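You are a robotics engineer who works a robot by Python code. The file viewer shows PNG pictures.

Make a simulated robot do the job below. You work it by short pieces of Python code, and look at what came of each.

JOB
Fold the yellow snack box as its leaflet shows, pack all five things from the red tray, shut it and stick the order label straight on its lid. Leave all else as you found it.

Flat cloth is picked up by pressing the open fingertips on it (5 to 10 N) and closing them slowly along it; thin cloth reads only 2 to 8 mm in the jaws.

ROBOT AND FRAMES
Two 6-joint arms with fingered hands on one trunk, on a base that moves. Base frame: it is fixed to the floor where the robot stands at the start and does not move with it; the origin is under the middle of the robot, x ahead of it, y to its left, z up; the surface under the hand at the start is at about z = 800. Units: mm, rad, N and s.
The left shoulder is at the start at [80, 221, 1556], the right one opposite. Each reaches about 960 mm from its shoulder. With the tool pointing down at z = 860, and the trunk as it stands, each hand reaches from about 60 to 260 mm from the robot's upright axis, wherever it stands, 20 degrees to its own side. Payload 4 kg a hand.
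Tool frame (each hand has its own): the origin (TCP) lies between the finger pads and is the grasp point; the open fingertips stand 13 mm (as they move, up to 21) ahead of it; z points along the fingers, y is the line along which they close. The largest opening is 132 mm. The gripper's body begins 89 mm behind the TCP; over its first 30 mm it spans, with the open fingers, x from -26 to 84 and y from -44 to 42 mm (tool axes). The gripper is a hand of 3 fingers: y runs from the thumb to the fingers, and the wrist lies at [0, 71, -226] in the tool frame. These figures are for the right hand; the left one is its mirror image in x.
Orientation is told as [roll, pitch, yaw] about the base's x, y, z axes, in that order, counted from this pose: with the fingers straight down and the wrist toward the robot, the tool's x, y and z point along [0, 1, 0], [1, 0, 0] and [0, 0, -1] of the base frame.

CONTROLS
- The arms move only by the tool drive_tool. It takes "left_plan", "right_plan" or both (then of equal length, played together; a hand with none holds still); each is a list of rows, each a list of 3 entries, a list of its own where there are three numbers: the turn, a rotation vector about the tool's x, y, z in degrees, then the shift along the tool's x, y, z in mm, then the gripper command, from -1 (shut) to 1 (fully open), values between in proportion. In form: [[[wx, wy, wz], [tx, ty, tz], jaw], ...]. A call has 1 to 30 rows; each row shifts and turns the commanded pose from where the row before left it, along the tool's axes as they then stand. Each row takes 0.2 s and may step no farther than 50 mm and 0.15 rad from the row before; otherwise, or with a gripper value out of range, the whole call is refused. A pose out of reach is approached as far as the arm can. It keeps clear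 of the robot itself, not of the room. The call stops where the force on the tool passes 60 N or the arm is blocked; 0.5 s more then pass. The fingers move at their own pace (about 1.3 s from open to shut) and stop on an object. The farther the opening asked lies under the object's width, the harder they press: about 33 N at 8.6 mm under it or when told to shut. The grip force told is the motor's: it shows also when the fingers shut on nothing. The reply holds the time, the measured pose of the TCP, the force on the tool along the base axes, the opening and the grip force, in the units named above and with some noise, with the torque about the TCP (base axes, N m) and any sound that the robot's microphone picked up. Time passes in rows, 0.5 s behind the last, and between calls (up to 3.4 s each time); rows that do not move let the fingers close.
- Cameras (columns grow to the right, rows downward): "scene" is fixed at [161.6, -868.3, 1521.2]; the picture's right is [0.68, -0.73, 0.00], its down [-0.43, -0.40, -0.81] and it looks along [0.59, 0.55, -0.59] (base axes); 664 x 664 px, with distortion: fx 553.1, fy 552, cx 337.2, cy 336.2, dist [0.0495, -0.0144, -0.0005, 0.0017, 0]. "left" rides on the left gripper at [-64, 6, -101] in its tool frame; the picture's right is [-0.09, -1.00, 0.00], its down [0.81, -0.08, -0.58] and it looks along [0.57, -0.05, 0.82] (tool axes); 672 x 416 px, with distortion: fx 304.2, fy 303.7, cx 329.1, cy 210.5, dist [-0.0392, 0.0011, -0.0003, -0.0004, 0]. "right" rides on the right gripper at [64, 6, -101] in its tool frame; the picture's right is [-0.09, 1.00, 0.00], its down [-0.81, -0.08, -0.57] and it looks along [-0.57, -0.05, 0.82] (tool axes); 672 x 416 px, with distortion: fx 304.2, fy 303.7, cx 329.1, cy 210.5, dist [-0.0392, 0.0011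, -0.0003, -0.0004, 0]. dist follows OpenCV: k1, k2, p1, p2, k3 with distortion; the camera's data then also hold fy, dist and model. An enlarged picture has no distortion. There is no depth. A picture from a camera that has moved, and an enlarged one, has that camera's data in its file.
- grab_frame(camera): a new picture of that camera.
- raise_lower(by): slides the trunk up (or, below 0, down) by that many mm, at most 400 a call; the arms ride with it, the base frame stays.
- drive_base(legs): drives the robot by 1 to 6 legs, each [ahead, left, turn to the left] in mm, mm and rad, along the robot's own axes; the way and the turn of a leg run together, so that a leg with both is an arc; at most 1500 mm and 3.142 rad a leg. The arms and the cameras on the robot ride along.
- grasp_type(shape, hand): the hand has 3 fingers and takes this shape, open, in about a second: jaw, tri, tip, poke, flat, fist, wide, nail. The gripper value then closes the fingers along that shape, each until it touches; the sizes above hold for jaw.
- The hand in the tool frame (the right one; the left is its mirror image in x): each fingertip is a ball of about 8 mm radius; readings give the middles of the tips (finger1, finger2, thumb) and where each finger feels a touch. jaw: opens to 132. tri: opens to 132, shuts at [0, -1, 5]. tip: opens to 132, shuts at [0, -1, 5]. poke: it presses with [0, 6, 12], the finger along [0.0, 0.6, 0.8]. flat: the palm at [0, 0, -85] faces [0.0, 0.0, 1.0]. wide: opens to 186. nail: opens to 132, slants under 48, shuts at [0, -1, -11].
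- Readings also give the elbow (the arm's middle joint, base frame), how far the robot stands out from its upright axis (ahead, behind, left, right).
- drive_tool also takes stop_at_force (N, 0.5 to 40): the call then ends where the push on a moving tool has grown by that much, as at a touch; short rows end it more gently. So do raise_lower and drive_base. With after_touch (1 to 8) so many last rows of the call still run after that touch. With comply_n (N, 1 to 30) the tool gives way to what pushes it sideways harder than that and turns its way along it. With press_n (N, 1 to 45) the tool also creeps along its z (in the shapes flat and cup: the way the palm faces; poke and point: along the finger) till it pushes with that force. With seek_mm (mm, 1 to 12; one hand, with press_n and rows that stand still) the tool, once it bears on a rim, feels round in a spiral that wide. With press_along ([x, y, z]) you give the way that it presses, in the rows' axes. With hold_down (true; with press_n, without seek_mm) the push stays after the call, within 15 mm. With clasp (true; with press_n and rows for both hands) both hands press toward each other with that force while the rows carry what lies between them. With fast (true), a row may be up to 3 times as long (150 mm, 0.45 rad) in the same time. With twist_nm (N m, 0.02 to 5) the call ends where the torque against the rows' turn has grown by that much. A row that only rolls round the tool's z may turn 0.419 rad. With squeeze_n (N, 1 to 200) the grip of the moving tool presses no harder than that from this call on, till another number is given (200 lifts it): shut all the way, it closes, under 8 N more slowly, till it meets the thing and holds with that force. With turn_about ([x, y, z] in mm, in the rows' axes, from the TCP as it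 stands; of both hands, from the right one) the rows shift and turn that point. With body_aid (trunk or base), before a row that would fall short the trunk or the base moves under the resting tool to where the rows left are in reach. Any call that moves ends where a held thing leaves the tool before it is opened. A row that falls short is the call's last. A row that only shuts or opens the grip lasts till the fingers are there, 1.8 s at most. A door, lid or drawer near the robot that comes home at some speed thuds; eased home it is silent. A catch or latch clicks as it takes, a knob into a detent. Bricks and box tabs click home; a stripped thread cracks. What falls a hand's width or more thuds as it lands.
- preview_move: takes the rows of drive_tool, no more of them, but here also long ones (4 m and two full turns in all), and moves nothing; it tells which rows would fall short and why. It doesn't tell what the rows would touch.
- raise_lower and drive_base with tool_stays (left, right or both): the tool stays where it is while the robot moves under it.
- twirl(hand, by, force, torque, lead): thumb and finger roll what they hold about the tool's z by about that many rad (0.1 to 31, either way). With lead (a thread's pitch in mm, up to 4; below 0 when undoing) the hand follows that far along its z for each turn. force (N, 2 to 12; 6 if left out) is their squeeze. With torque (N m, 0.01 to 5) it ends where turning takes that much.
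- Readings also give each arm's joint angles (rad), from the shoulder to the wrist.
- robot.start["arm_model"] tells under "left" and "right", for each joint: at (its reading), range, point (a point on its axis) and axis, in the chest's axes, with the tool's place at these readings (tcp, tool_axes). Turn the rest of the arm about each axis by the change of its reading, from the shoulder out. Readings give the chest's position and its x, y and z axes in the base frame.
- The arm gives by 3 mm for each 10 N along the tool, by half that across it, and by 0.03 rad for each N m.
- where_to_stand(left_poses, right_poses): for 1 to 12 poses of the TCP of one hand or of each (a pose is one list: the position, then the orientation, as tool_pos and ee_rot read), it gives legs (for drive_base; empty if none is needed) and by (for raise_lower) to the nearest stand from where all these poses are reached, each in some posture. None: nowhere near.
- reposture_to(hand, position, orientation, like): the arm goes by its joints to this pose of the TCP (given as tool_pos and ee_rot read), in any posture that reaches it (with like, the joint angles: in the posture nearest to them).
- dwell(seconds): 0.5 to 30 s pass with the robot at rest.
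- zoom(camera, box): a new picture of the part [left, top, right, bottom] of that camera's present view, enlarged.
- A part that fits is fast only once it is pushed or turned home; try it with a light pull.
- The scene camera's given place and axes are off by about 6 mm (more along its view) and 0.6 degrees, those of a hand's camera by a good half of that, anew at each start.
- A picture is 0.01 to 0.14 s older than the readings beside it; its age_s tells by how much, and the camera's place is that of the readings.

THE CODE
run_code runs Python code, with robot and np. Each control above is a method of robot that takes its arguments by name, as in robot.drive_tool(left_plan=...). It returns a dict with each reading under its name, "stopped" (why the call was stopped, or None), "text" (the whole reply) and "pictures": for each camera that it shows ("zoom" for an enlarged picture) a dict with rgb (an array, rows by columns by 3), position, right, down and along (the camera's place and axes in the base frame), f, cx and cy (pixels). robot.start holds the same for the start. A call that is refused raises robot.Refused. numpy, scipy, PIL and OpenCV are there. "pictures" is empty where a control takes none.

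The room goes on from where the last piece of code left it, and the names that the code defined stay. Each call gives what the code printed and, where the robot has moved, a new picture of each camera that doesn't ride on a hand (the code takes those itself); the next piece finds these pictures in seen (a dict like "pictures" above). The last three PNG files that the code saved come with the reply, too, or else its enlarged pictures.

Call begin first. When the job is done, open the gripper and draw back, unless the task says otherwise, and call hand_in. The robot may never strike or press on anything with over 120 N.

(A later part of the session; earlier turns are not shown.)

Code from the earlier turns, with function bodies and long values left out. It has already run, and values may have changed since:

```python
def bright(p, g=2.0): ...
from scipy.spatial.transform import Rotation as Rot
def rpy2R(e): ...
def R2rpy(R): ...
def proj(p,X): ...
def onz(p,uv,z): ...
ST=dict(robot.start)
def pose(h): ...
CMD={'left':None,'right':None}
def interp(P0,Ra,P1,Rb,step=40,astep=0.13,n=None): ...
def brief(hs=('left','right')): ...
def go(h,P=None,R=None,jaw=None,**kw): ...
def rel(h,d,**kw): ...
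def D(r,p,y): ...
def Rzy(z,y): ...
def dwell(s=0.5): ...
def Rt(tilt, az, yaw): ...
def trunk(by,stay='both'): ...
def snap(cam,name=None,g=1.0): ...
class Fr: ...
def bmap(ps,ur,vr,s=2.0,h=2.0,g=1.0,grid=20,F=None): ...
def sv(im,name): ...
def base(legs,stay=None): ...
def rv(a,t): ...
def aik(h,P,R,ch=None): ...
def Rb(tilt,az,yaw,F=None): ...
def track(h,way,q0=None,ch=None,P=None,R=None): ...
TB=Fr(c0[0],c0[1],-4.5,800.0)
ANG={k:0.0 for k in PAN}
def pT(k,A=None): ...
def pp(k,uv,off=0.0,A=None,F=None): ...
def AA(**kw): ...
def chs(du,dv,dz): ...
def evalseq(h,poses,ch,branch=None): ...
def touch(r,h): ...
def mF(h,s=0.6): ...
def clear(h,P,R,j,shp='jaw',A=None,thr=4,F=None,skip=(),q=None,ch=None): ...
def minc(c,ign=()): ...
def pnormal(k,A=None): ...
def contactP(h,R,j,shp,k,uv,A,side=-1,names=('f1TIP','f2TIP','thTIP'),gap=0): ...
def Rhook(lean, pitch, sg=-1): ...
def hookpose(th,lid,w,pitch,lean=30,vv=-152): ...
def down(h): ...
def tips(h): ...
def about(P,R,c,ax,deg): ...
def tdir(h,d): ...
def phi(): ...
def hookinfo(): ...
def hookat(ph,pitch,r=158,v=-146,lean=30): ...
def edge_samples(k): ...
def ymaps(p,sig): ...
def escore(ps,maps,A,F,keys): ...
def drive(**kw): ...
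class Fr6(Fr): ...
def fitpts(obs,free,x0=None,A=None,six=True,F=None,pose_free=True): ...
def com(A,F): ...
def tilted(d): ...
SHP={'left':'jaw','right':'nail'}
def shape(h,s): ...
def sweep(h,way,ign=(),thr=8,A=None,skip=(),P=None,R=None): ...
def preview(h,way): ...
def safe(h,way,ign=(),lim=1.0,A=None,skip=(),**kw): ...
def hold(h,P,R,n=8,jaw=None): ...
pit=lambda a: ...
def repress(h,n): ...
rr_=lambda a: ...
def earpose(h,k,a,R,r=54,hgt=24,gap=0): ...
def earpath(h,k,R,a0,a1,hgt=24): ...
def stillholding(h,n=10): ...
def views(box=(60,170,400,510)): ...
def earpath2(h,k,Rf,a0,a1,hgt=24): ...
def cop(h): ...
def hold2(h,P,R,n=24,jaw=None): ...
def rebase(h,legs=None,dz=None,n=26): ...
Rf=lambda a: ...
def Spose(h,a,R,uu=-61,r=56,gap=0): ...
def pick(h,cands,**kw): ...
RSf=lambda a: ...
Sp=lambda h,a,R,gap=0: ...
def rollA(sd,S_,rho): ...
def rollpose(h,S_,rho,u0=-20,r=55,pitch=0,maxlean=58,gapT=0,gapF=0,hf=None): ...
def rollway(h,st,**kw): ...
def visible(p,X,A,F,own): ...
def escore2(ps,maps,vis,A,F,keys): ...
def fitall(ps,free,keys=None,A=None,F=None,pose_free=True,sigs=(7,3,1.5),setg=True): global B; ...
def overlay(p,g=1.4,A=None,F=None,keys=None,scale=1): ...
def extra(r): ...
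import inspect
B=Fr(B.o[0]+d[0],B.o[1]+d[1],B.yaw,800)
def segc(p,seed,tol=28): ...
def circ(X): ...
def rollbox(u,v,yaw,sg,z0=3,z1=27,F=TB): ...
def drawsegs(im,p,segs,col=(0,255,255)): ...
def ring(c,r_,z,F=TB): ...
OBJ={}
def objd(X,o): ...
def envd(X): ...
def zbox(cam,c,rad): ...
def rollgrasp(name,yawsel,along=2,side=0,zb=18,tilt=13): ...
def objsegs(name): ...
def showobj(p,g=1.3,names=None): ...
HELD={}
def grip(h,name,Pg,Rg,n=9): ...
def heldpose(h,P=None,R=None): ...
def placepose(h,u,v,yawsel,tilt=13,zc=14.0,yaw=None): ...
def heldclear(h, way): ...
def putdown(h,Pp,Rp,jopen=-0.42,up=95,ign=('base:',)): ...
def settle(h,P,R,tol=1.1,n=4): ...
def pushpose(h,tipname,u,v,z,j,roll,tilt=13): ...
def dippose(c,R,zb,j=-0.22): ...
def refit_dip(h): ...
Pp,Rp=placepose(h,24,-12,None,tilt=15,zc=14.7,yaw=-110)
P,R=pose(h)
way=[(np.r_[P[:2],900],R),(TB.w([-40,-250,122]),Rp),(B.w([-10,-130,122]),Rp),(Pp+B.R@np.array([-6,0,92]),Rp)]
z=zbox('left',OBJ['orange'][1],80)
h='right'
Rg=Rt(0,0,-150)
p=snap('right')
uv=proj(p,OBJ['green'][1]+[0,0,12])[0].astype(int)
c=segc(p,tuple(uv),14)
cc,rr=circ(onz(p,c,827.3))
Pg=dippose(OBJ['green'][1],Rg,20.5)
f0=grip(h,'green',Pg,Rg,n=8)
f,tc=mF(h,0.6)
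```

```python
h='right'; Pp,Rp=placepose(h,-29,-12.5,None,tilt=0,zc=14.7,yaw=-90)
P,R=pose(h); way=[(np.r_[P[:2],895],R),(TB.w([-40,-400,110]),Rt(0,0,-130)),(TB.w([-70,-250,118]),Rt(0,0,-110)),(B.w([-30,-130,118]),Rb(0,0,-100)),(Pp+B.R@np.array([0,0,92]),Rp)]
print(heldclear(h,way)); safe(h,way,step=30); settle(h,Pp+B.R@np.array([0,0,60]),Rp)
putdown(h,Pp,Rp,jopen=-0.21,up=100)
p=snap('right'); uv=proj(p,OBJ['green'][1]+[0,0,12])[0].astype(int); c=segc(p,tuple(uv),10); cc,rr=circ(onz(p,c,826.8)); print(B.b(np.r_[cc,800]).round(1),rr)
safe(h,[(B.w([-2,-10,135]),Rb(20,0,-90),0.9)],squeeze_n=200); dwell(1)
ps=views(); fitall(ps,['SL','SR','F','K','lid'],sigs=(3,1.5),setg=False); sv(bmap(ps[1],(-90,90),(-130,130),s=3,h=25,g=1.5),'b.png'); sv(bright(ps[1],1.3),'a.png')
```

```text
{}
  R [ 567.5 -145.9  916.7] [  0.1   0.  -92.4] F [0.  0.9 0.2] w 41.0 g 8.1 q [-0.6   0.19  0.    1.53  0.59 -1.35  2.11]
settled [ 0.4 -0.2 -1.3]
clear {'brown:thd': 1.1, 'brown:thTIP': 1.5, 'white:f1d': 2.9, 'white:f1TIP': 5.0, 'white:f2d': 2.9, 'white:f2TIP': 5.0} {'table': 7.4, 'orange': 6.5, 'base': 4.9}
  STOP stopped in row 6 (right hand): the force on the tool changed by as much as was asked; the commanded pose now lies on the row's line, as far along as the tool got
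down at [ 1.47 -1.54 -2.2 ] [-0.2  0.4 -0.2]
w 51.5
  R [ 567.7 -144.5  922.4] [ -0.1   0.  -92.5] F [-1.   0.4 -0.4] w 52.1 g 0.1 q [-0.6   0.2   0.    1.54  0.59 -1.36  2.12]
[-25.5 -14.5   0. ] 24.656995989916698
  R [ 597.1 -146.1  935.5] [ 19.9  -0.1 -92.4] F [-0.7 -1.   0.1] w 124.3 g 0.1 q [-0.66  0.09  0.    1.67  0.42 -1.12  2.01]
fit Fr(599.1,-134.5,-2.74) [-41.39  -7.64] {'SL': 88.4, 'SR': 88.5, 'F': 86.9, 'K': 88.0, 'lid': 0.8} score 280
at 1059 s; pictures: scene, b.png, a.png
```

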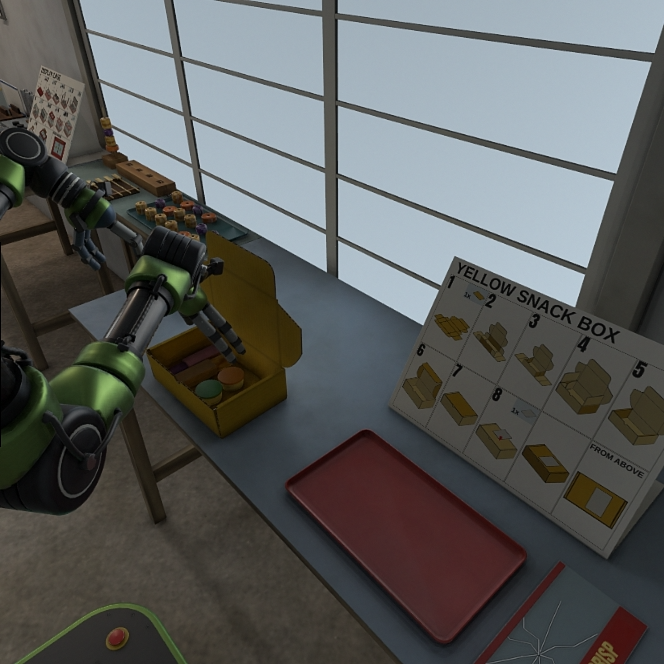

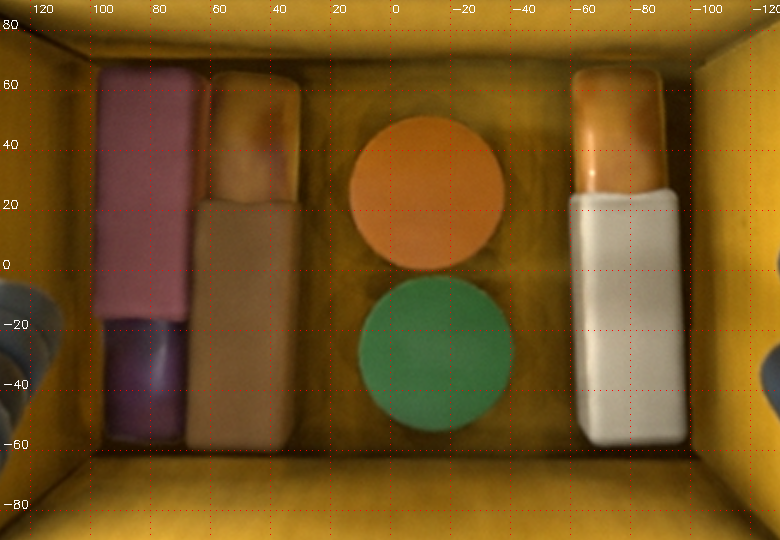

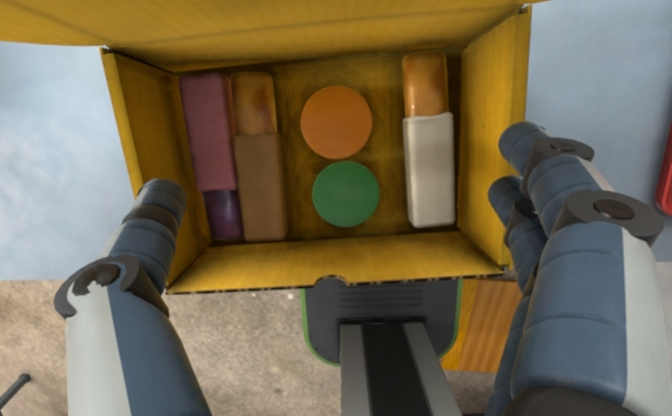

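```python
OBJ['green']=('dip',B.w([-27,-14.5,14.7]),0); OBJ['white']=('roll',B.w([5,-79.5,14]),B.yaw+180+3); OBJ['pink']=('roll',B.w([5,82,14]),B.yaw-1.5); OBJ['brown']=('roll',B.w([3.5,50,14]),B.yaw+180-2.5)
def wingpose(k,beta,s_=105,d=42,lean=30,pol=1,lead=0,A=None):
    # pinch on wing k at flat (146.5+s_, 105.5+d); hand comes from the lid's free end, leaned toward the wing's outer edge; pol=1: fingers on the outer face
    sg=1 if k=='wL' else -1; A=dict(A or ANG); A[k]=beta
    c=pp(k,(146.5+s_,sg*(105.5+d)),0,A)[0]; A[k]=beta+lead; M=B.R@pT(k,A)[0]
    z=-np.cos(np.radians(lean))*M[:,0]-np.sin(np.radians(lean))*sg*M[:,1]; R=Rzy(z,-pol*M[:,2])
    return c-R@np.array([0,0,4.5]),R
print(TB.b(np.r_[ST['robot x, y, heading'][:2],0]),ST['chest position'],ST['trunk travel left (down, up)'])
import time; t0=time.time(); res=[]
for hh,k_,pol in (('right','wR',1),('left','wR',-1)):
  for lean in (15,30,45):
    seq=[wingpose(k_,b,lean=lean,pol=pol) for b in (0,35,70,105,140)]
    for du in (-150,-50,50):
      for dv in (0,100,200,300):
        for dz in (-100,0,95):
            m=evalseq(hh,seq,chs(du,dv,dz)); res.append((round(float(m[0]),2),round(float(m[1]),2),hh,lean,du,dv,dz))
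res.sort(reverse=True)
for hh in ('right','left'):
    for r_ in [a for a in res if a[2]==hh][:8]: print(r_)
print(time.time()-t0)
```

```text
[-526.5 -121.7 -800. ] [111.4, -211.8, 1491.5] [-743.0, 97.0]
(-0.08, 3.08, 'right', 45, 50, 0, 95)
(-0.09, 0.2, 'right', 45, -50, 0, 0)
(-0.12, 0.11, 'right', 15, 50, 0, 95)
(-0.13, 3.08, 'right', 30, 50, 0, 95)
(-0.14, 0.11, 'right', 30, -50, 0, 0)
(-0.15, 4.13, 'right', 45, 50, 100, 95)
(-0.17, 0.09, 'right', 15, -50, 0, 0)
(-0.19, 0.26, 'right', 45, 50, 200, 95)
(-0.17, 2.95, 'left', 45, 50, 0, 95)
(-0.19, 3.05, 'left', 45, -50, 0, -100)
(-0.2, 3.04, 'left', 30, 50, 0, 95)
(-0.2, 3.01, 'left', 45, 50, 0, 0)
(-0.21, 3.07, 'left', 30, 50, 100, -100)
(-0.21, 3.06, 'left', 30, 50, 100, 0)
(-0.21, 3.04, 'left', 45, 50, 100, -100)
(-0.22, 3.06, 'left', 30, 50, 0, 0)
4.975387811660767
at 1059 s; pictures: none, as the robot has not moved
```

```python
def stand(u,v,hd,z):
    # robot axis at table-frame (u,v), heading hd (deg, table frame), chest height z
    p=TB.w([u,v,0]); return np.array([p[0]+3,p[1],z]),TB.R@rv([0,0,1],np.radians(hd))
for b in (0,35,70,105,140):
    print(b,[np.round(q,2).tolist() for q in aik('right',*wingpose('wR',b,lean=30))])
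t0=time.time(); res=[]
for lean in (15,30,45):
    seq=[wingpose('wR',b,lean=lean) for b in (0,35,70,105,140)]
    for u_ in (-600,-530,-460,-400):
      for v_ in (-400,-300,-200,-100):
        for hd in (-20,0,20,40):
          for z_ in (1490,1585):
            m=evalseq('right',seq,stand(u_,v_,hd,z_)); 
            if m[1]<0.5: res.append((round(float(m[0]),2),round(float(m[1]),2),lean,u_,v_,hd,z_))
res.sort(reverse=True)
for r_ in res[:20]: print(r_)
print(time.time()-t0)
```

```text
0 [[-0.14, 0.56, 0.0, 1.06, -2.51, 2.27, -2.97], [-0.14, 0.56, 0.0, 1.06, 0.63, -2.27, 0.17]]
35 [[-0.14, 0.25, 0.0, 1.54, -2.26, 1.97, -2.33], [-0.14, 0.25, 0.0, 1.54, 0.88, -1.97, 0.82]]
70 [[-0.29, 0.04, 0.0, 1.82, -2.39, 1.47, -1.78], [-0.29, 0.04, 0.0, 1.82, 0.76, -1.47, 1.36]]
105 [[-0.56, 0.02, 0.0, 1.85, -2.92, 1.06, -1.0], [-0.56, 0.02, 0.0, 1.85, 0.23, -1.06, 2.14]]
140 [[-0.74, 0.2, 0.0, 1.62, 2.71, 1.11, -0.14], [-0.74, 0.2, 0.0, 1.62, -0.43, -1.11, 3.0]]
(0.02, 0.11, 15, -460, -100, -20, 1585)
(-0.02, 0.11, 15, -530, -100, 0, 1585)
(-0.04, 0.13, 30, -600, -100, 20, 1585)
(-0.05, 0.11, 15, -600, -200, 20, 1585)
(-0.07, 0.11, 15, -600, -100, 20, 1585)
(-0.09, 0.13, 30, -530, -100, 0, 1585)
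(-0.1, 0.25, 30, -600, -100, 0, 1490)
(-0.1, 0.18, 30, -460, -100, -20, 1585)
(-0.12, 0.12, 15, -600, -100, 0, 1490)
(-0.13, 0.11, 15, -400, -100, -20, 1585)
(-0.14, 0.09, 15, -460, -200, -20, 1490)
(-0.15, 0.11, 15, -600, -200, 40, 1585)
(-0.15, 0.1, 30, -530, -200, 0, 1490)
(-0.18, 0.11, 15, -460, -100, 0, 1585)
(-0.19, 0.14, 30, -530, -100, 20, 1585)
(-0.19, 0.09, 15, -530, -200, 0, 1490)
(-0.21, 0.15, 45, -460, -100, -20, 1490)
(-0.21, 0.14, 30, -600, -100, 40, 1585)
(-0.21, 0.1, 30, -600, -200, 20, 1490)
(-0.22, 0.11, 15, -530, -100, 20, 1585)
15.144359588623047
at 1059 s; pictures: none, as the robot has not moved
```

```python
t0=time.time(); res=[]
for hh in ('right','left'):
 for pol in (1,-1):
  for lean in (45,60,75,90):
    seq=[wingpose('wR',b,lean=lean,pol=pol) for b in (0,35,70,105,140)]
    for u_ in (-700,-600,-500):
      for v_ in (-400,-260,-120,20):
        for hd in (-4,):
          for z_ in (1250,1370,1490,1585):
            m=evalseq(hh,seq,stand(u_,v_,hd,z_)); 
            if m[1]<0.5: res.append((round(float(m[0]),2),round(float(m[1]),2),hh,pol,lean,u_,v_,hd,z_,'A' if m[2] is not None and m[2][0][5]<0 else 'B'))
res.sort(reverse=True)
for hh in ('right','left'):
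  for pol in (1,-1):
    for r_ in [a for a in res if a[2]==hh and a[3]==pol][:7]: print(r_)
print(time.time()-t0)
```

```text
(-0.1, 0.27, 'right', 1, 90, -500, -260, -4, 1250, 'A')
(-0.14, 0.19, 'right', 1, 75, -600, -260, -4, 1250, 'A')
(-0.14, 0.15, 'right', 1, 75, -500, -260, -4, 1250, 'A')
(-0.19, 0.15, 'right', 1, 60, -600, -260, -4, 1250, 'A')
(-0.22, 0.28, 'right', 1, 60, -600, -120, -4, 1370, 'A')
(-0.22, 0.1, 'right', 1, 45, -500, -260, -4, 1370, 'A')
(-0.23, 0.11, 'right', 1, 60, -500, -260, -4, 1250, 'A')
(-0.11, 0.15, 'right', -1, 75, -700, 20, -4, 1250, 'A')
(-0.17, 0.27, 'right', -1, 90, -600, 20, -4, 1250, 'A')
(-0.17, 0.12, 'right', -1, 60, -700, 20, -4, 1250, 'A')
(-0.2, 0.48, 'right', -1, 90, -500, 20, -4, 1490, 'B')
(-0.21, 0.26, 'right', -1, 60, -500, -120, -4, 1490, 'A')
(-0.22, 0.25, 'right', -1, 60, -600, -120, -4, 1370, 'A')
(-0.22, 0.16, 'right', -1, 75, -600, 20, -4, 1250, 'A')
(-0.17, 0.24, 'left', 1, 45, -500, -400, -4, 1585, 'A')
(-0.42, 0.33, 'left', 1, 60, -500, -400, -4, 1490, 'A')
(-0.45, 0.17, 'left', 1, 60, -600, -400, -4, 1370, 'A')
(-0.46, 0.17, 'left', 1, 45, -500, -400, -4, 1490, 'A')
(-0.47, 0.17, 'left', 1, 45, -500, -260, -4, 1490, 'A')
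(-0.51, 0.12, 'left', 1, 45, -600, -400, -4, 1370, 'A')
(-0.58, 0.29, 'left', 1, 90, -600, -400, -4, 1250, 'A')
(0.02, 0.3, 'left', -1, 90, -600, -260, -4, 1250, 'A')
(0.01, 0.17, 'left', -1, 75, -600, -260, -4, 1250, 'A')
(-0.01, 0.46, 'left', -1, 90, -500, -260, -4, 1250, 'A')
(-0.05, 0.36, 'left', -1, 90, -500, -120, -4, 1250, 'A')
(-0.05, 0.18, 'left', -1, 90, -500, -260, -4, 1370, 'B')
(-0.08, 0.26, 'left', -1, 90, -700, -400, -4, 1250, 'A')
(-0.08, 0.22, 'left', -1, 75, -500, -260, -4, 1250, 'A')
15.888671875
at 1059 s; pictures: none, as the robot has not moved
```

```python
t0=time.time(); res=[]
for lean in (10,20,30,40):
    seq=[wingpose('wR',b,lean=lean,lead=l,s_=103,d=44) for b,l in ((5,28),(40,22),(80,18),(125,18))]
    for u_ in (-600,-530,-460):
      for v_ in (-120,-50,20,90):
        for hd in (0,):
          for z_ in (1490,1540,1585):
            m=evalseq('right',seq,stand(u_,v_,hd,z_)); 
            if m[1]<0.5: res.append((round(float(m[0]),2),round(float(m[1]),2),lean,u_,v_,hd,z_))
res.sort(reverse=True)
for r_ in res[:14]: print(r_)
for lean in (10,20,30,40):
  for b,l in ((5,28),(40,22),(80,18),(125,18),(125,0)):
    P,R=wingpose('wR',b,lean=lean,lead=l,s_=103,d=44); c=clear('right',P,R,-0.96,A=AA(wR=b),thr=12); print(lean,b,l,{k:v for k,v in c.items() if not k.startswith('wR')})
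```

```text
(0.18, 0.13, 30, -600, 20, 0, 1585)
(0.18, 0.11, 20, -600, -50, 0, 1585)
(0.16, 0.11, 20, -600, 20, 0, 1585)
(0.13, 0.2, 30, -600, 90, 0, 1585)
(0.13, 0.17, 20, -600, 90, 0, 1585)
(0.11, 0.16, 10, -600, 20, 0, 1585)
(0.11, 0.09, 10, -600, -120, 0, 1540)
(0.1, 0.12, 30, -600, -50, 0, 1540)
(0.08, 0.17, 40, -600, 20, 0, 1585)
(0.07, 0.1, 20, -600, -50, 0, 1540)
(0.06, 0.19, 10, -600, -50, 0, 1585)
(0.06, 0.14, 40, -600, 20, 0, 1540)
(0.06, 0.11, 20, -530, -50, 0, 1585)
(0.06, 0.09, 10, -600, -50, 0, 1540)
10 5 28 {}
10 40 22 {}
10 80 18 {}
10 125 18 {'lid:thp': 2.3, 'lid:thm': -3.4, 'tuck:thp': -2.2, 'tuck:thm': -3.7, 'tuck:body': 7.1}
10 125 0 {'lid:thp': 11.0, 'lid:thm': 7.6, 'tuck:thp': 9.0, 'tuck:thm': 7.6}
20 5 28 {}
20 40 22 {}
20 80 18 {}
20 125 18 {'lid:thp': 4.7, 'lid:thm': 0.7, 'tuck:thp': 3.0, 'tuck:thm': 0.7}
20 125 0 {}
30 5 28 {}
30 40 22 {}
30 80 18 {}
30 125 18 {'lid:thp': 8.0, 'lid:thm': 4.9, 'tuck:thp': 7.8, 'tuck:thm': 5.3}
30 125 0 {}
40 5 28 {}
40 40 22 {}
40 80 18 {}
40 125 18 {'lid:thm': 8.7, 'tuck:thm': 10.3}
40 125 0 {}
at 1059 s; pictures: none, as the robot has not moved
```

```python
h='right'
way=[(B.w([-30,-60,170]),Rb(15,0,-90),-0.35),(B.w([-10,-200,200]),Rb(15,45,-85),-0.35)]
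safe(h,way)
cur=TB.b(np.r_[ST['robot x, y, heading'][:2],0]); d=np.array([-598,-5])-cur[:2]; print(d)
for nm,hh in (('L','left'),('R','right')):
    print(nm,[np.round(evalseq(hh,[pose(hh),pose(hh)],stand(-598,-5,0,z_),'A')[0],2) for z_ in (1490,1580)])
base([[d[0]/2,d[1]/2,0]],stay='both'); trunk(45); 
cur=TB.b(np.r_[ST['robot x, y, heading'][:2],0]); d=np.array([-598,-5])-cur[:2]
base([[d[0],d[1],np.radians(TB.yaw)-ST['robot x, y, heading'][2]]],stay='both'); trunk(1578-ST['chest position'][2]); brief()
ps=views(); fitall(ps,['lid','K','wR','wL','tuck'],sigs=(3,1.5))
```

```text
R [ 579.5 -333.7  998.8] [ 11.6   9.7 -86.5] F [ 0.3 -0.1  0.9] w 41.3 g 0.1 q [-0.07 -0.    0.    1.95  0.89 -1.71  1.68]
[-71.5 116.7]
L [np.float64(0.57), np.float64(0.78)]
R [np.float64(0.12), np.float64(0.28)]
base [79.7, -150.7, -0.081] chest [80.2, -152.7, 1490.3] None
chest [80.0, -153.2, 1535.0]
base [41.8, -88.8, -0.078] chest [46.3, -90.1, 1535.3] None
chest [45.2, -89.4, 1574.6]
  L [581.1 111.5 998.8] [-13.2   7.2 118.7] F [0.1 0.1 0.1] w 85.7 g 0.1 q [ 0.22 -0.08  0.    1.79  0.72 -1.24  1.78]
  R [ 581.2 -334.4  998.5] [ 11.5   9.7 -86.4] F [ 0.4  0.2 -0.3] w 42.3 g 0.0 q [ 0.2   0.19  0.    1.46  0.89 -1.74  1.28]
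fit Fr(599.8,-134.3,-2.20) [-40.66  -7.39] {'lid': 0.8, 'K': 88.0, 'wR': 2.2, 'wL': -0.7, 'tuck': -0.2} score 196
at 1069 s; pictures: scene, 1520_zoom.png
```

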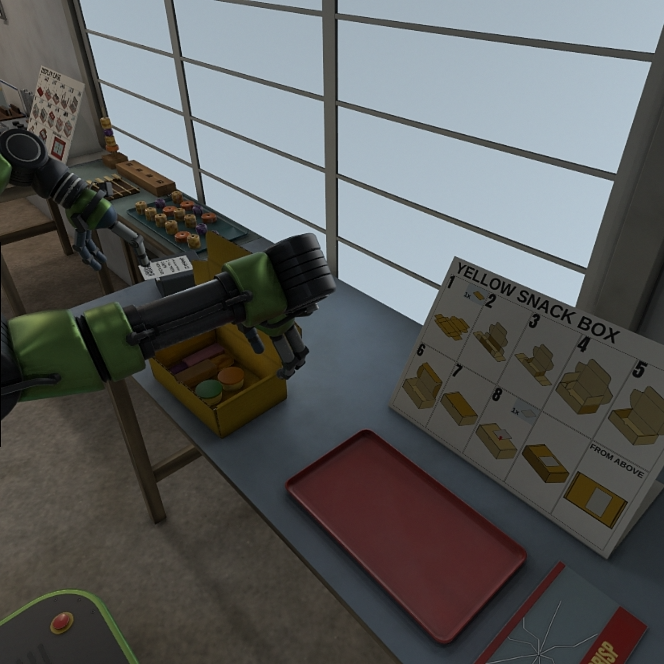

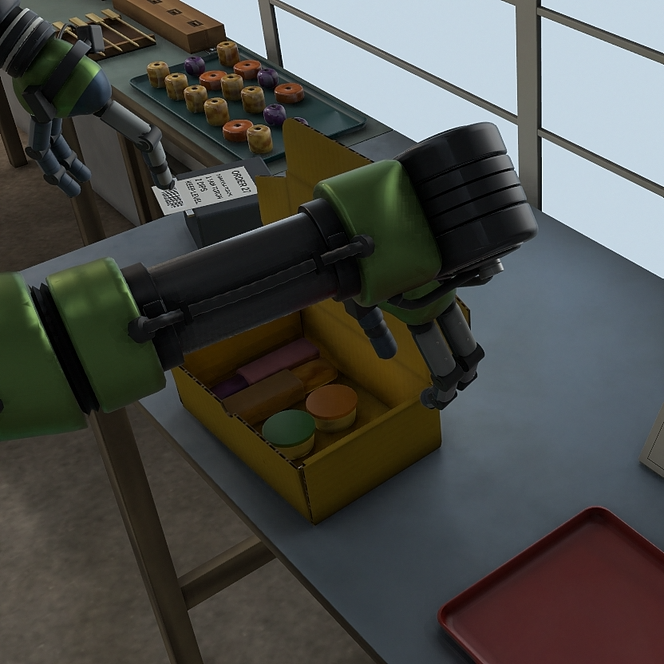

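```python
B=Fr(599.2,-134.3,-2.55,800); ANG.update(wR=1,wL=0,tuck=0,lid=0.8,K=88,F=87.5,SL=88.5,SR=88.5)
def lookat(h,target,campos,up=0.28,rolls=range(0,360,15)):
    sx=1 if h=='right' else -1; co=np.array([64*sx,6,-101.]); al=np.array([-0.57*sx,-0.05,0.82]); dn=np.array([-0.81*sx,-0.08,-0.57]); a=al-up*dn; a/=np.linalg.norm(a)
    d=np.array(target,float)-campos; d/=np.linalg.norm(d); R0=Rot.align_vectors([d],[a])[0].as_matrix(); out=[]; Pc,Rc=pose(h)
    for r_ in rolls:
        R=rv(d,np.radians(r_))@R0; P=campos-R@co; mm,mdq,_=track(h,[(P,R)])
        c=clear(h,P,R,1.0,SHP[h],thr=15)
        if mm>0.1 and mdq<0.4 and not c: out.append((min(mm,0.35)-0.1*np.linalg.norm(Rot.from_matrix(Rc.T@R).as_rotvec()),P,R))
    out.sort(key=lambda x:-x[0]); return [[(P,R,1.0)] for _,P,R in out]
c=lookat('left',B.w([50,-90,150]),B.w([-70,190,300])); print(len(c)); pick('left',c)
h='right'; P0,R0=wingpose('wR',1,lean=27,lead=27,s_=103,d=44)
way=[(B.w([30,-215,235]),Rb(22,70,-55),-0.35),(P0-R0[:,2]*70,R0,-0.35)]
safe(h,way); dwell(0.6)
ps=views(); fitall(ps,['lid','wR'],sigs=(3,1.5),setg=False); sv(overlay(ps[0]),'a.png'); sv(overlay(ps[1]),'b.png'); sv(overlay(ps[2]),'c.png')
```

```text
10
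  L [ 553.6  -53.4 1058.7] [  8.8  58.4 142.2] F [-0.1  0.8  0.3] w 131.8 g 0.1 q [ 0.04 -0.31  0.    1.73  1.95 -0.8   1.27]
Traceback (most recent call last):
  File "code164", line 13, in <module>
    safe(h,way); dwell(0.6)
    ~~~~^^^^^^^
  File "code56", line 28, in safe
    if (w and min(w.values())<lim) or hg[0]<8 or pv!='ok': raise RuntimeError('not safe: %s %s %s'%(w,hg,pv))
                                                           ^^^^^^^^^^^^^^^^^^^^^^^^^^^^^^^^^^^^^^^^^^^^^^^^^^
RuntimeError: not safe: {} (np.float64(179.6), 'thTIP', 'thm') right hand would fall short: row 3, 4, 5, 6 (row 3: the arm is stretched; short by 3.0 mm and 0.07 rad; no clear posture reaches the last pose from here; with body_aid the robot looks for a place from which the rows are in reach)
right fingertips at the last pose, as now bent (base frame): [[667.0, -258.0, 1005.0], [665.0, -280.0, 997.0], [611.0, -273.0, 1023.0]]
at 1071 s; pictures: scene
```

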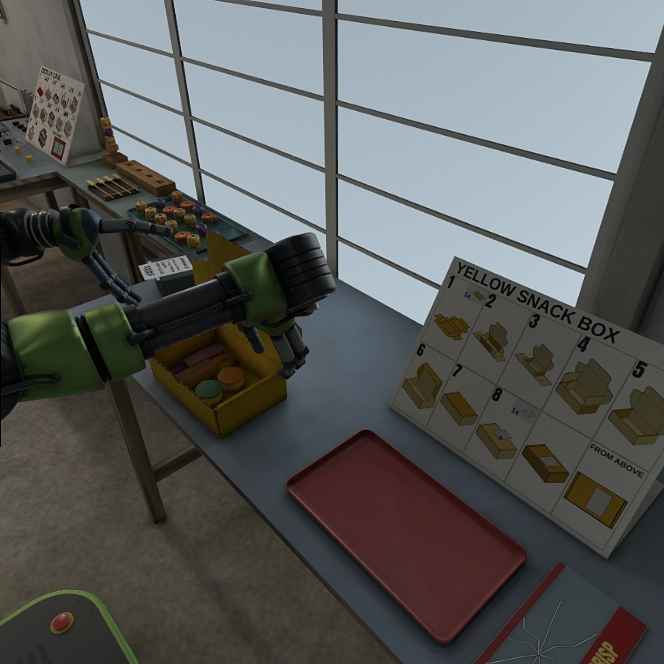

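```python
h='right'
for lean in (20,27,35):
  for lead in (27,35):
    P0,R0=wingpose('wR',1,lean=lean,lead=lead,s_=103,d=44)
    for off in ((0,0,0),(0,-55,10),(0,-30,60)):
        Pq=P0+B.R@np.array(off,float); print(lean,lead,off,[np.round(q,2).tolist() for q in aik(h,Pq,R0) if q[5]<0],preview(h,[(Pq,R0)])[:90])
```

```text
20 27 (0, 0, 0) [[0.05, 0.75, 0.0, 0.52, 0.54, -1.85, 0.28]] right hand would fall short: row 3, 4, 5, 6 (row 3: joint 5 at its end (1 is at the should
20 27 (0, -55, 10) [[0.14, 0.77, 0.0, 0.51, 0.49, -1.9, 0.21]] right hand would fall short: row 3, 4, 5, 6 (row 3: joint 5 at its end (1 is at the should
20 27 (0, -30, 60) [[0.09, 0.67, 0.0, 0.85, 0.57, -2.08, 0.38]] right hand would fall short: row 3, 4, 5, 6 (row 3: joint 5 at its end (1 is at the should
20 35 (0, 0, 0) [[0.05, 0.66, 0.0, 0.69, 0.61, -1.84, 0.44]] right hand would fall short: row 3, 4, 5, 6 (row 3: joint 5 at its end (1 is at the should
20 35 (0, -55, 10) [[0.14, 0.68, 0.0, 0.68, 0.57, -1.9, 0.37]] right hand would fall short: row 3, 4, 5, 6 (row 3: joint 5 at its end (1 is at the should
20 35 (0, -30, 60) [[0.1, 0.61, 0.0, 0.95, 0.64, -2.05, 0.53]] right hand would fall short: row 3, 4, 5, 6 (row 3: joint 5 at its end (1 is at the should
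27 27 (0, 0, 0) [[0.09, 0.71, 0.0, 0.56, 0.61, -1.85, 0.19]] right hand would fall short: row 3, 4, 5, 6 (row 3: joint 5 at its end (1 is at the should
27 27 (0, -55, 10) [[0.18, 0.75, 0.0, 0.52, 0.56, -1.89, 0.12]] right hand would fall short: row 4, 5, 6 (row 4: the arm is stretched; short by 13.0 mm an
27 27 (0, -30, 60) [[0.14, 0.64, 0.0, 0.87, 0.64, -2.07, 0.3]] right hand would fall short: row 3, 4, 5, 6 (row 3: joint 5 at its end (1 is at the should
27 35 (0, 0, 0) [[0.09, 0.61, 0.0, 0.75, 0.69, -1.83, 0.35]] right hand would fall short: row 3, 4, 5, 6 (row 3: joint 5 at its end (1 is at the should
27 35 (0, -55, 10) [[0.18, 0.64, 0.0, 0.72, 0.65, -1.89, 0.28]] right hand would fall short: row 3, 4, 5, 6 (row 3: joint 5 at its end (1 is at the should
27 35 (0, -30, 60) [[0.14, 0.57, 0.0, 0.99, 0.72, -2.02, 0.45]] right hand would fall short: row 3, 4, 5, 6 (row 3: joint 5 at its end (1 is at the should
35 27 (0, 0, 0) [[0.13, 0.7, 0.0, 0.54, 0.69, -1.83, 0.07]] right hand would fall short: row 3, 4, 5, 6 (row 3: joint 5 at its end (1 is at the should
35 27 (0, -55, 10) [[0.22, 0.75, 0.0, 0.47, 0.64, -1.87, -0.01]] right hand would fall short: row 4, 5, 6 (row 4: the arm is stretched; short by 18.0 mm an
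35 27 (0, -30, 60) [[0.18, 0.62, 0.0, 0.86, 0.73, -2.05, 0.2]] right hand would fall short: row 3, 4, 5, 6 (row 3: joint 5 at its end (1 is at the should
35 35 (0, 0, 0) [[0.13, 0.58, 0.0, 0.76, 0.77, -1.81, 0.24]] right hand would fall short: row 3, 4, 5, 6 (row 3: joint 5 at its end (1 is at the should
35 35 (0, -55, 10) [[0.23, 0.62, 0.0, 0.72, 0.73, -1.88, 0.17]] right hand would fall short: row 4, 5, 6 (row 4: the arm is stretched; short by 15.0 mm an
35 35 (0, -30, 60) [[0.19, 0.54, 0.0, 1.0, 0.8, -1.99, 0.36]] right hand would fall short: row 3, 4, 5, 6 (row 3: joint 5 at its end (1 is at the should
at 1071 s; pictures: scene
```

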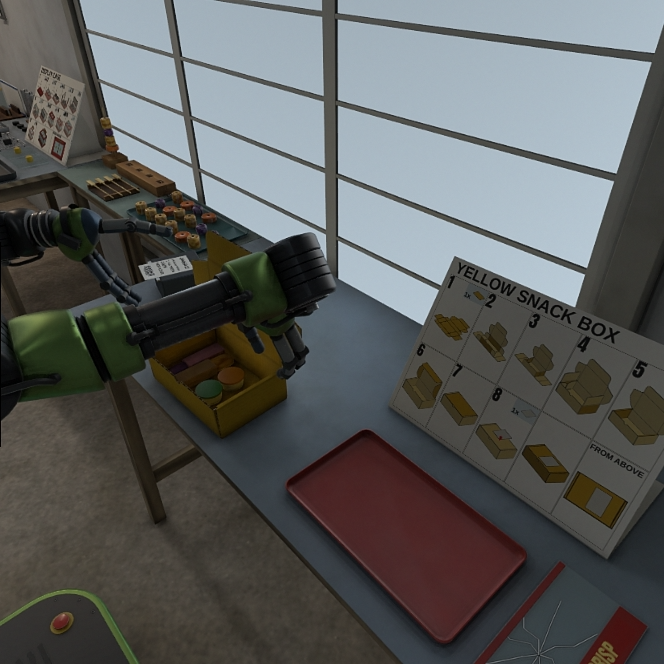

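```python
h='right'
P0,R0=wingpose('wR',1,lean=27,lead=35,s_=103,d=44)
print(preview(h,[(P0,R0)])); print(track(h,[(P0,R0)]))
Pc,Rc=pose(h)
for a,b in interp(Pc,Rc,P0,R0,60,0.3): print([np.round(q,2).tolist() for q in aik(h,a,b) if q[5]<0])
print(ST['right_joint angles'],[np.round(q,2).tolist() for q in aik(h,Pc,Rc) if q[5]<0], ST['chest position'], ST['chest axes'])
for b,l in ((40,22),(80,18),(125,18)):
    P,R=wingpose('wR',b,lean=27,lead=l,s_=103,d=44); print(b,[np.round(q,2).tolist() for q in aik(h,P,R) if q[5]<0],preview(h,[(P,R)])[:200])
```

```text
right hand would fall short: row 3, 4, 5, 6 (row 3: joint 5 at its end (1 is at the shoulder); short by 11.0 mm and 0.192 rad; no clear posture reaches the last pose from here; it does with the base 424.0 mm ahead and -424.0 to the left and the trunk moved by -150.0; it does with the tool turned by [-0.017, -0.489, -0.175] rad about the base axes; with body_aid the robot looks for a place from which the rows are in reach)
right fingertips at the last pose, as now bent (base frame): [[632.0, -230.0, 949.0], [631.0, -252.0, 941.0], [576.0, -245.0, 964.0]]
(np.float64(0.174270761836683), np.float64(0.8407236360360775), [array([ 0.09,  0.61,  0.  ,  0.75,  0.69, -1.83,  0.35])])
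[[0.14, -0.07, 0.0, 1.66, 0.95, -1.07, 1.32]]
[[0.16, 0.04, 0.0, 1.55, 0.98, -1.29, 1.14]]
[[0.17, 0.16, 0.0, 1.41, 0.97, -1.49, 0.97]]
[[0.16, 0.29, 0.0, 1.24, 0.91, -1.65, 0.79]]
[[0.13, 0.43, 0.0, 1.03, 0.82, -1.78, 0.59]]
[[0.09, 0.61, 0.0, 0.75, 0.69, -1.83, 0.35]]
[0.202, 0.194, 0.0, 1.461, 0.89, -1.735, 1.283] [[0.09, -0.15, 0.0, 1.75, 0.85, -0.83, 1.56]] [45.0, -89.5, 1574.4] [[0.9967, -0.081, -0.0018], [0.081, 0.9967, 0.0002], [0.0018, -0.0003, 1.0]]
40 [[0.06, 0.3, 0.0, 1.25, 0.82, -1.64, 0.84]] right hand would fall short: row 3, 4 (row 3: joint 5 at its end (1 is at the shoulder); short by 18.0 mm and 0.244 rad; no clear posture reaches the last pose from here; it does with the base 212.0 m
80 [[-0.12, 0.1, 0.0, 1.52, 0.66, -1.12, 1.49]] ok
125 [[-0.41, 0.18, 0.0, 1.41, -0.22, -0.82, 2.78]] ok
at 1071 s; pictures: scene
```

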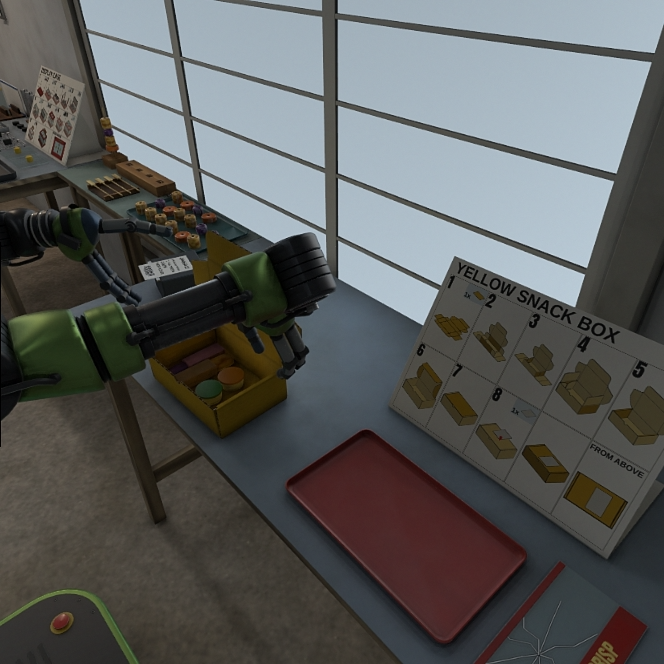

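```python
print(pose('right'),CMD)
print({k:v for k,v in ST.items() if k.startswith('right')})
r=dwell(0.5); print(r['text'])
print(pose('right'))
```

```text
(array([ 581.4, -334.6,  999.1]), array([[ 0.63, -0.56,  0.53],
       [-0.61, -0.78, -0.09],
       [ 0.47, -0.27, -0.84]])) {'left': None, 'right': None}
{'right_tool_pos': [581.4, -334.6, 999.1], 'right_ee_rot': [0.201, 0.169, -1.508], 'right_force': [0.1, -1.0, -0.5], 'right_wrist_torque': [0.03, -0.01, 0.01], 'right_width': 42.3, 'right_finger_force': 0.0, 'right_shape': 'jaw', 'right_fingertips': [[11.5, 29.1, 4.9], [-11.8, 28.8, 4.1], [0.0, -30.4, 4.7]], 'right_joint angles': [0.202, 0.194, 0.0, 1.461, 0.89, -1.735, 1.283], 'right_elbow': [209.4, -348.5, 1217.9], 'right hand out of reach, approached as far as the arm can': "row 25 (row 25: the arm would meet the robot's body; short by 4.0 mm and 0.017 rad)", "right joints allow a turn about the tool's z of": [1.222, -0.349], 'right_mean force': [0.05, -0.33, 0.07], 'right_touch': [[8.9, 22.5, 3.7], [-9.1, 23.1, 3.1], [-0.3, -22.8, 1.1]], 'right_still pressing with': 28}
time_s: 1071.8
left_tool_pos: [553.4, -53.5, 1058.7]
left_ee_rot: [0.152, 1.023, 2.482]
left_force: [-0.8, -0.1, -0.2]
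left_mean force: [-0.08, -0.26, -0.05]
left_wrist_torque: [0.02, 0.01, 0.01]
left_width: 131.8
left_finger_force: 0.0
left_shape: jaw
left_fingertips: [[-12.3, 73.4, 5.9], [11.7, 74.1, 4.8], [-0.2, -74.9, 3.1]]
left_joint angles: [0.042, -0.311, 0.0, 1.726, 1.95, -0.798, 1.271]
left_elbow: [60.9, 127.9, 1206.7]
right_tool_pos: [581.2, -334.6, 999.1]
right_ee_rot: [0.201, 0.169, -1.508]
right_force: [0.3, -0.6, 0.9]
right_mean force: [-0.2, 0.39, -0.37]
right_wrist_torque: [0.0, 0.0, 0.03]
right_width: 42.3
right_finger_force: 0.1
right_shape: jaw
right_fingertips: [[11.5, 29.1, 4.9], [-11.8, 28.8, 4.1], [0.0, -30.4, 4.7]]
right_joint angles: [0.202, 0.194, 0.0, 1.461, 0.89, -1.735, 1.283]
right_elbow: [207.9, -343.6, 1212.7]
trunk travel left (down, up): [-831.0, 9.0]
robot x, y, heading: [41.8, -88.9, -0.078]
stands out: [624.0, 290.0, 297.0, 370.0]
chest position: [44.8, -89.6, 1574.4]
chest axes: [[0.9967, -0.081, -0.0017], [0.081, 0.9967, 0.0002], [0.0017, -0.0003, 1.0]]
(array([ 581.2, -334.6,  999.1]), array([[ 0.63, -0.56,  0.53],
       [-0.61, -0.78, -0.09],
       [ 0.47, -0.27, -0.84]]))
at 1072 s; pictures: scene
```

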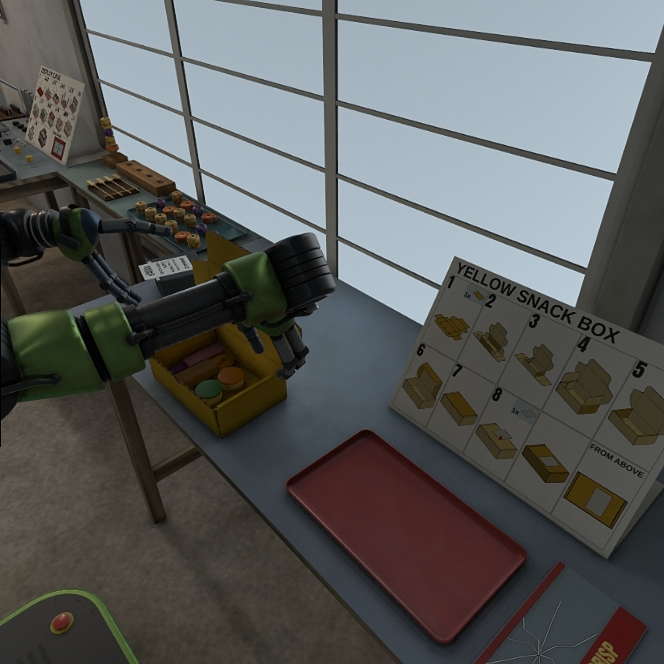

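```python
import types,dis,builtins
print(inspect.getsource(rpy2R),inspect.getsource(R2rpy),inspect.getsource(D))
_RREF=np.array([[0,1,0],[1,0,0],[0,0,-1.]]).T
R0=_RREF.copy()
def gl(code):
    out={i.argval for i in dis.get_instructions(code) if i.opname=='LOAD_GLOBAL'}
    for c_ in code.co_consts:
        if isinstance(c_,types.CodeType): out|=gl(c_)
    return out
use={}
for n_,f_ in list(globals().items()):
    if isinstance(f_,types.FunctionType) and f_.__globals__ is globals():
        for g_ in gl(f_.__code__):
            if not hasattr(builtins,g_) and not isinstance(globals().get(g_),(types.FunctionType,types.ModuleType,type)): use.setdefault(g_,[]).append(n_)
for g_ in sorted(use): print(g_,use[g_][:8])
print(pose('right')[1].round(2),[np.round(q,2).tolist() for q in aik('right',*pose('right'))])
```

```text
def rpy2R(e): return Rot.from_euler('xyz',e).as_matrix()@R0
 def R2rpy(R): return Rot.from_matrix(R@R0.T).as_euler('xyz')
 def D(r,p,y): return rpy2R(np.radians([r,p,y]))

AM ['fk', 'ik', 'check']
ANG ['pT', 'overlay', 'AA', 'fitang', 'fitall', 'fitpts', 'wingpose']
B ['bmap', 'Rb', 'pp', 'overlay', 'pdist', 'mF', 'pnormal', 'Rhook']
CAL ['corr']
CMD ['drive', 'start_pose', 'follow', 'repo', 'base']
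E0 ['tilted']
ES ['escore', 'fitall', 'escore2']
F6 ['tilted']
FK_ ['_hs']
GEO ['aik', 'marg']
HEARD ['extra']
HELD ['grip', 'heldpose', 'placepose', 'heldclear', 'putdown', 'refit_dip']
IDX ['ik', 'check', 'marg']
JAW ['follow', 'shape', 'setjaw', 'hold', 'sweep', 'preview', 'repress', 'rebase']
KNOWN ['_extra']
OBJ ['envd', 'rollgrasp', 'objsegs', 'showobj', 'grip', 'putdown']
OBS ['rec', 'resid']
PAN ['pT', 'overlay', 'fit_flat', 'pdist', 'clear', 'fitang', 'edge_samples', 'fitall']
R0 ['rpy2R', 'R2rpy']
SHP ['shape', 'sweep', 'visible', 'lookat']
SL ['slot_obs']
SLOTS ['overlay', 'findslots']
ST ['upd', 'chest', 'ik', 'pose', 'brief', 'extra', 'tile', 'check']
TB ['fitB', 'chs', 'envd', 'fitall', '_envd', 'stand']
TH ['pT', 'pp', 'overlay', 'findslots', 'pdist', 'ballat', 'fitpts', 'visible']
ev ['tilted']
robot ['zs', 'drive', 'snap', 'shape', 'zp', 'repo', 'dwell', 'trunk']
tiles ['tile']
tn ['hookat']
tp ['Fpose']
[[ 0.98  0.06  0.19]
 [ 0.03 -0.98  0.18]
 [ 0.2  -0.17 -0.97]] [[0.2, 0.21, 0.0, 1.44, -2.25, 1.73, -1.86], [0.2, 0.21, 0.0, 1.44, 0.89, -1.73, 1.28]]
at 1072 s; pictures: none, as the robot has not moved
```

```python
def rpy2R(e): return Rot.from_euler('xyz',e).as_matrix()@_RREF
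def R2rpy(R): return Rot.from_matrix(R@_RREF.T).as_euler('xyz')
h='right'; Pw,Rw=wingpose('wR',1,lean=27,lead=30,s_=103,d=44)
way=[(B.w([40,-225,195]),Rb(22,70,-55),-0.3),(Pw+B.R@np.array([0,-60,10]),Rw,-0.3)]
print(sweep(h,way+[(Pw,Rw,-0.3)]),preview(h,way+[(Pw,Rw,-0.3)]))
safe(h,way); dwell(0.6)
ps=views(); fitall(ps,['lid','wR'],sigs=(3,1.5),setg=False); sv(overlay(ps[0]),'a.png'); sv(overlay(ps[1]),'b.png'); sv(overlay(ps[2]),'c.png')
```

```text
({}, (np.float64(199.4), 'thTIP', 'cam')) ok
  R [ 665.5 -349.   988.4] [ 26.5   0.9 -33.9] F [-0.1 -0.5 -0.1] w 45.6 g 0.0 q [ 0.19  0.67  0.    0.66  0.6  -1.92  0.19]
fit Fr(599.4,-136.0,-2.19) [-40.94  -9.14] {'lid': 1.2, 'wR': 2.6} score 228
at 1075 s; pictures: scene, a.png, b.png, c.png
```

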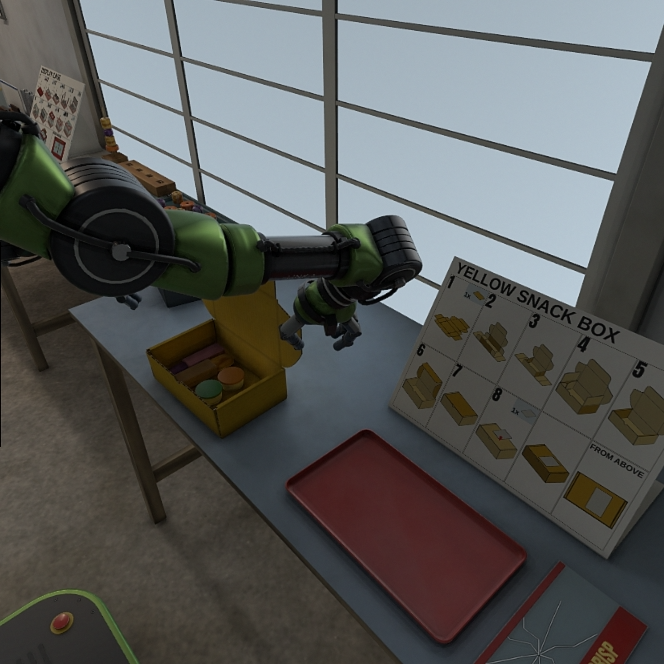

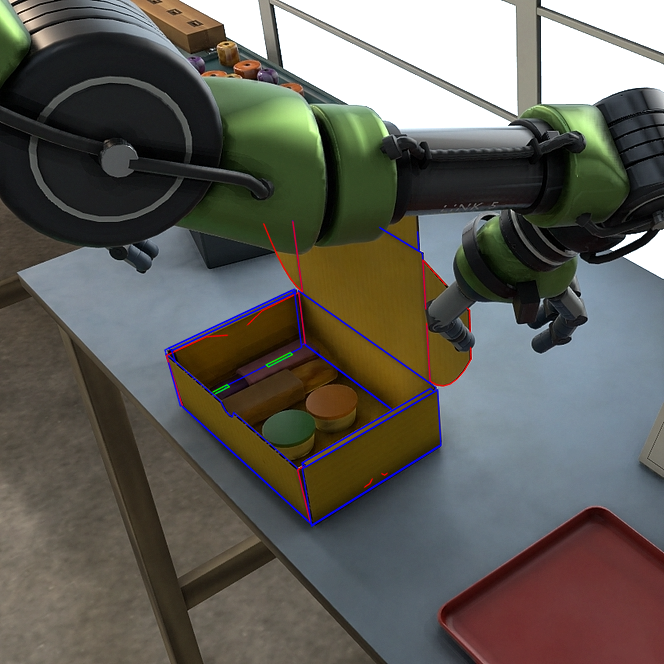

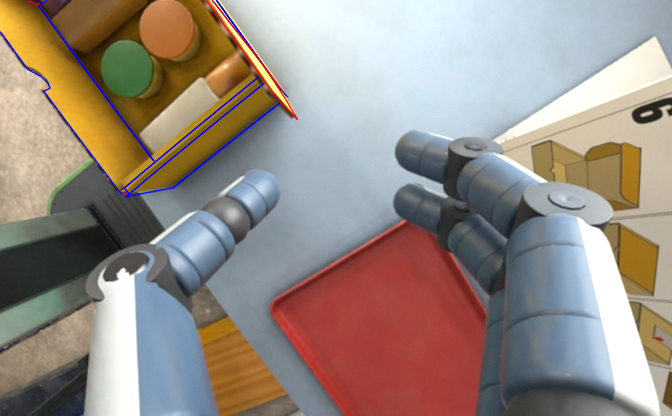

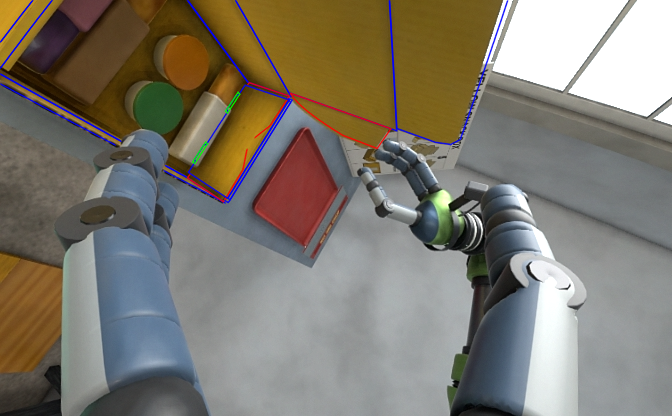

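```python
h='right'; WP=dict(s_=101,d=41,lean=31)
def wstate(k,sh=True,free=None):
    ps=views(); A2,F2=fitall(ps,free or ['lid',k],sigs=(5,2.5,1.5),setg=False,A=A_guess)
    if sh:
        for p,n in zip(ps,'abc'): sv(overlay(p,A=A2,F=F2),n+'.png')
    return A2,F2
def FT(h):
    r=dwell(0.8); return (B.R.T@np.array(r[h+'_mean force'])).round(1),(B.R.T@np.array(r[h+'_wrist_torque'])).round(2),ST[h+'_width'],touch(r,h)
Pw,Rw=wingpose('wR',1,lead=30,**WP)
safe(h,[(Pw+B.R@np.array([0,-25,4]),Rw,-0.3),(Pw,Rw,-0.45)],step=15); settle(h,Pw,Rw)
for b,j in ((2,-0.6),(7,-0.75),(12,-0.87),(15,-1)):
    P_,R_=wingpose('wR',b,lead=31-b,**WP); go(h,P_,R_,j,quiet=True,keep=True,tail=1,squeeze_n=200); print(b,j,FT(h))
A_guess=AA(wR=25,lid=-3); A2,F2=wstate('wR')
```

```text
R [ 671.3 -286.4  977.4] [ 30.1   1.  -33.3] F [0.7 0.3 0.5] w 34.9 g 0.2 q [ 0.1   0.64  0.    0.65  0.68 -1.83  0.2 ]
settled [0.7 0.5 0.1]
2 -0.6 (array([-0.1,  0.1, -0.3]), array([-0.  ,  0.02,  0.01]), 26.6, '')
7 -0.75 (array([-0.1, -0.1, -0.1]), array([-0.01, -0.  ,  0.  ]), 17.8, '')
12 -0.87 (array([ 0. , -1.4,  0. ]), array([ 0.01, -0.03,  0.06]), 10.3, 'right_touch: [[9.6, 0.7, 1.0], [-13.0, 6.0, 2.4], [2.0, -0.6, 3.0]]')
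15 -1 (array([ 0.3, -0.8,  0.3]), array([-0.01, -0.02,  0.06]), 8.3, 'right_touch: [[10.0, -0.3, 0.7], [-13.2, 6.2, 2.8], [0.8, -0.6, 1.9]]')
fit Fr(595.0,-138.1,-4.15) [-45.2  -11.61] {'lid': -2.6, 'wR': 14.0} score 213
at 1085 s; pictures: scene, a.png, b.png, c.png
```

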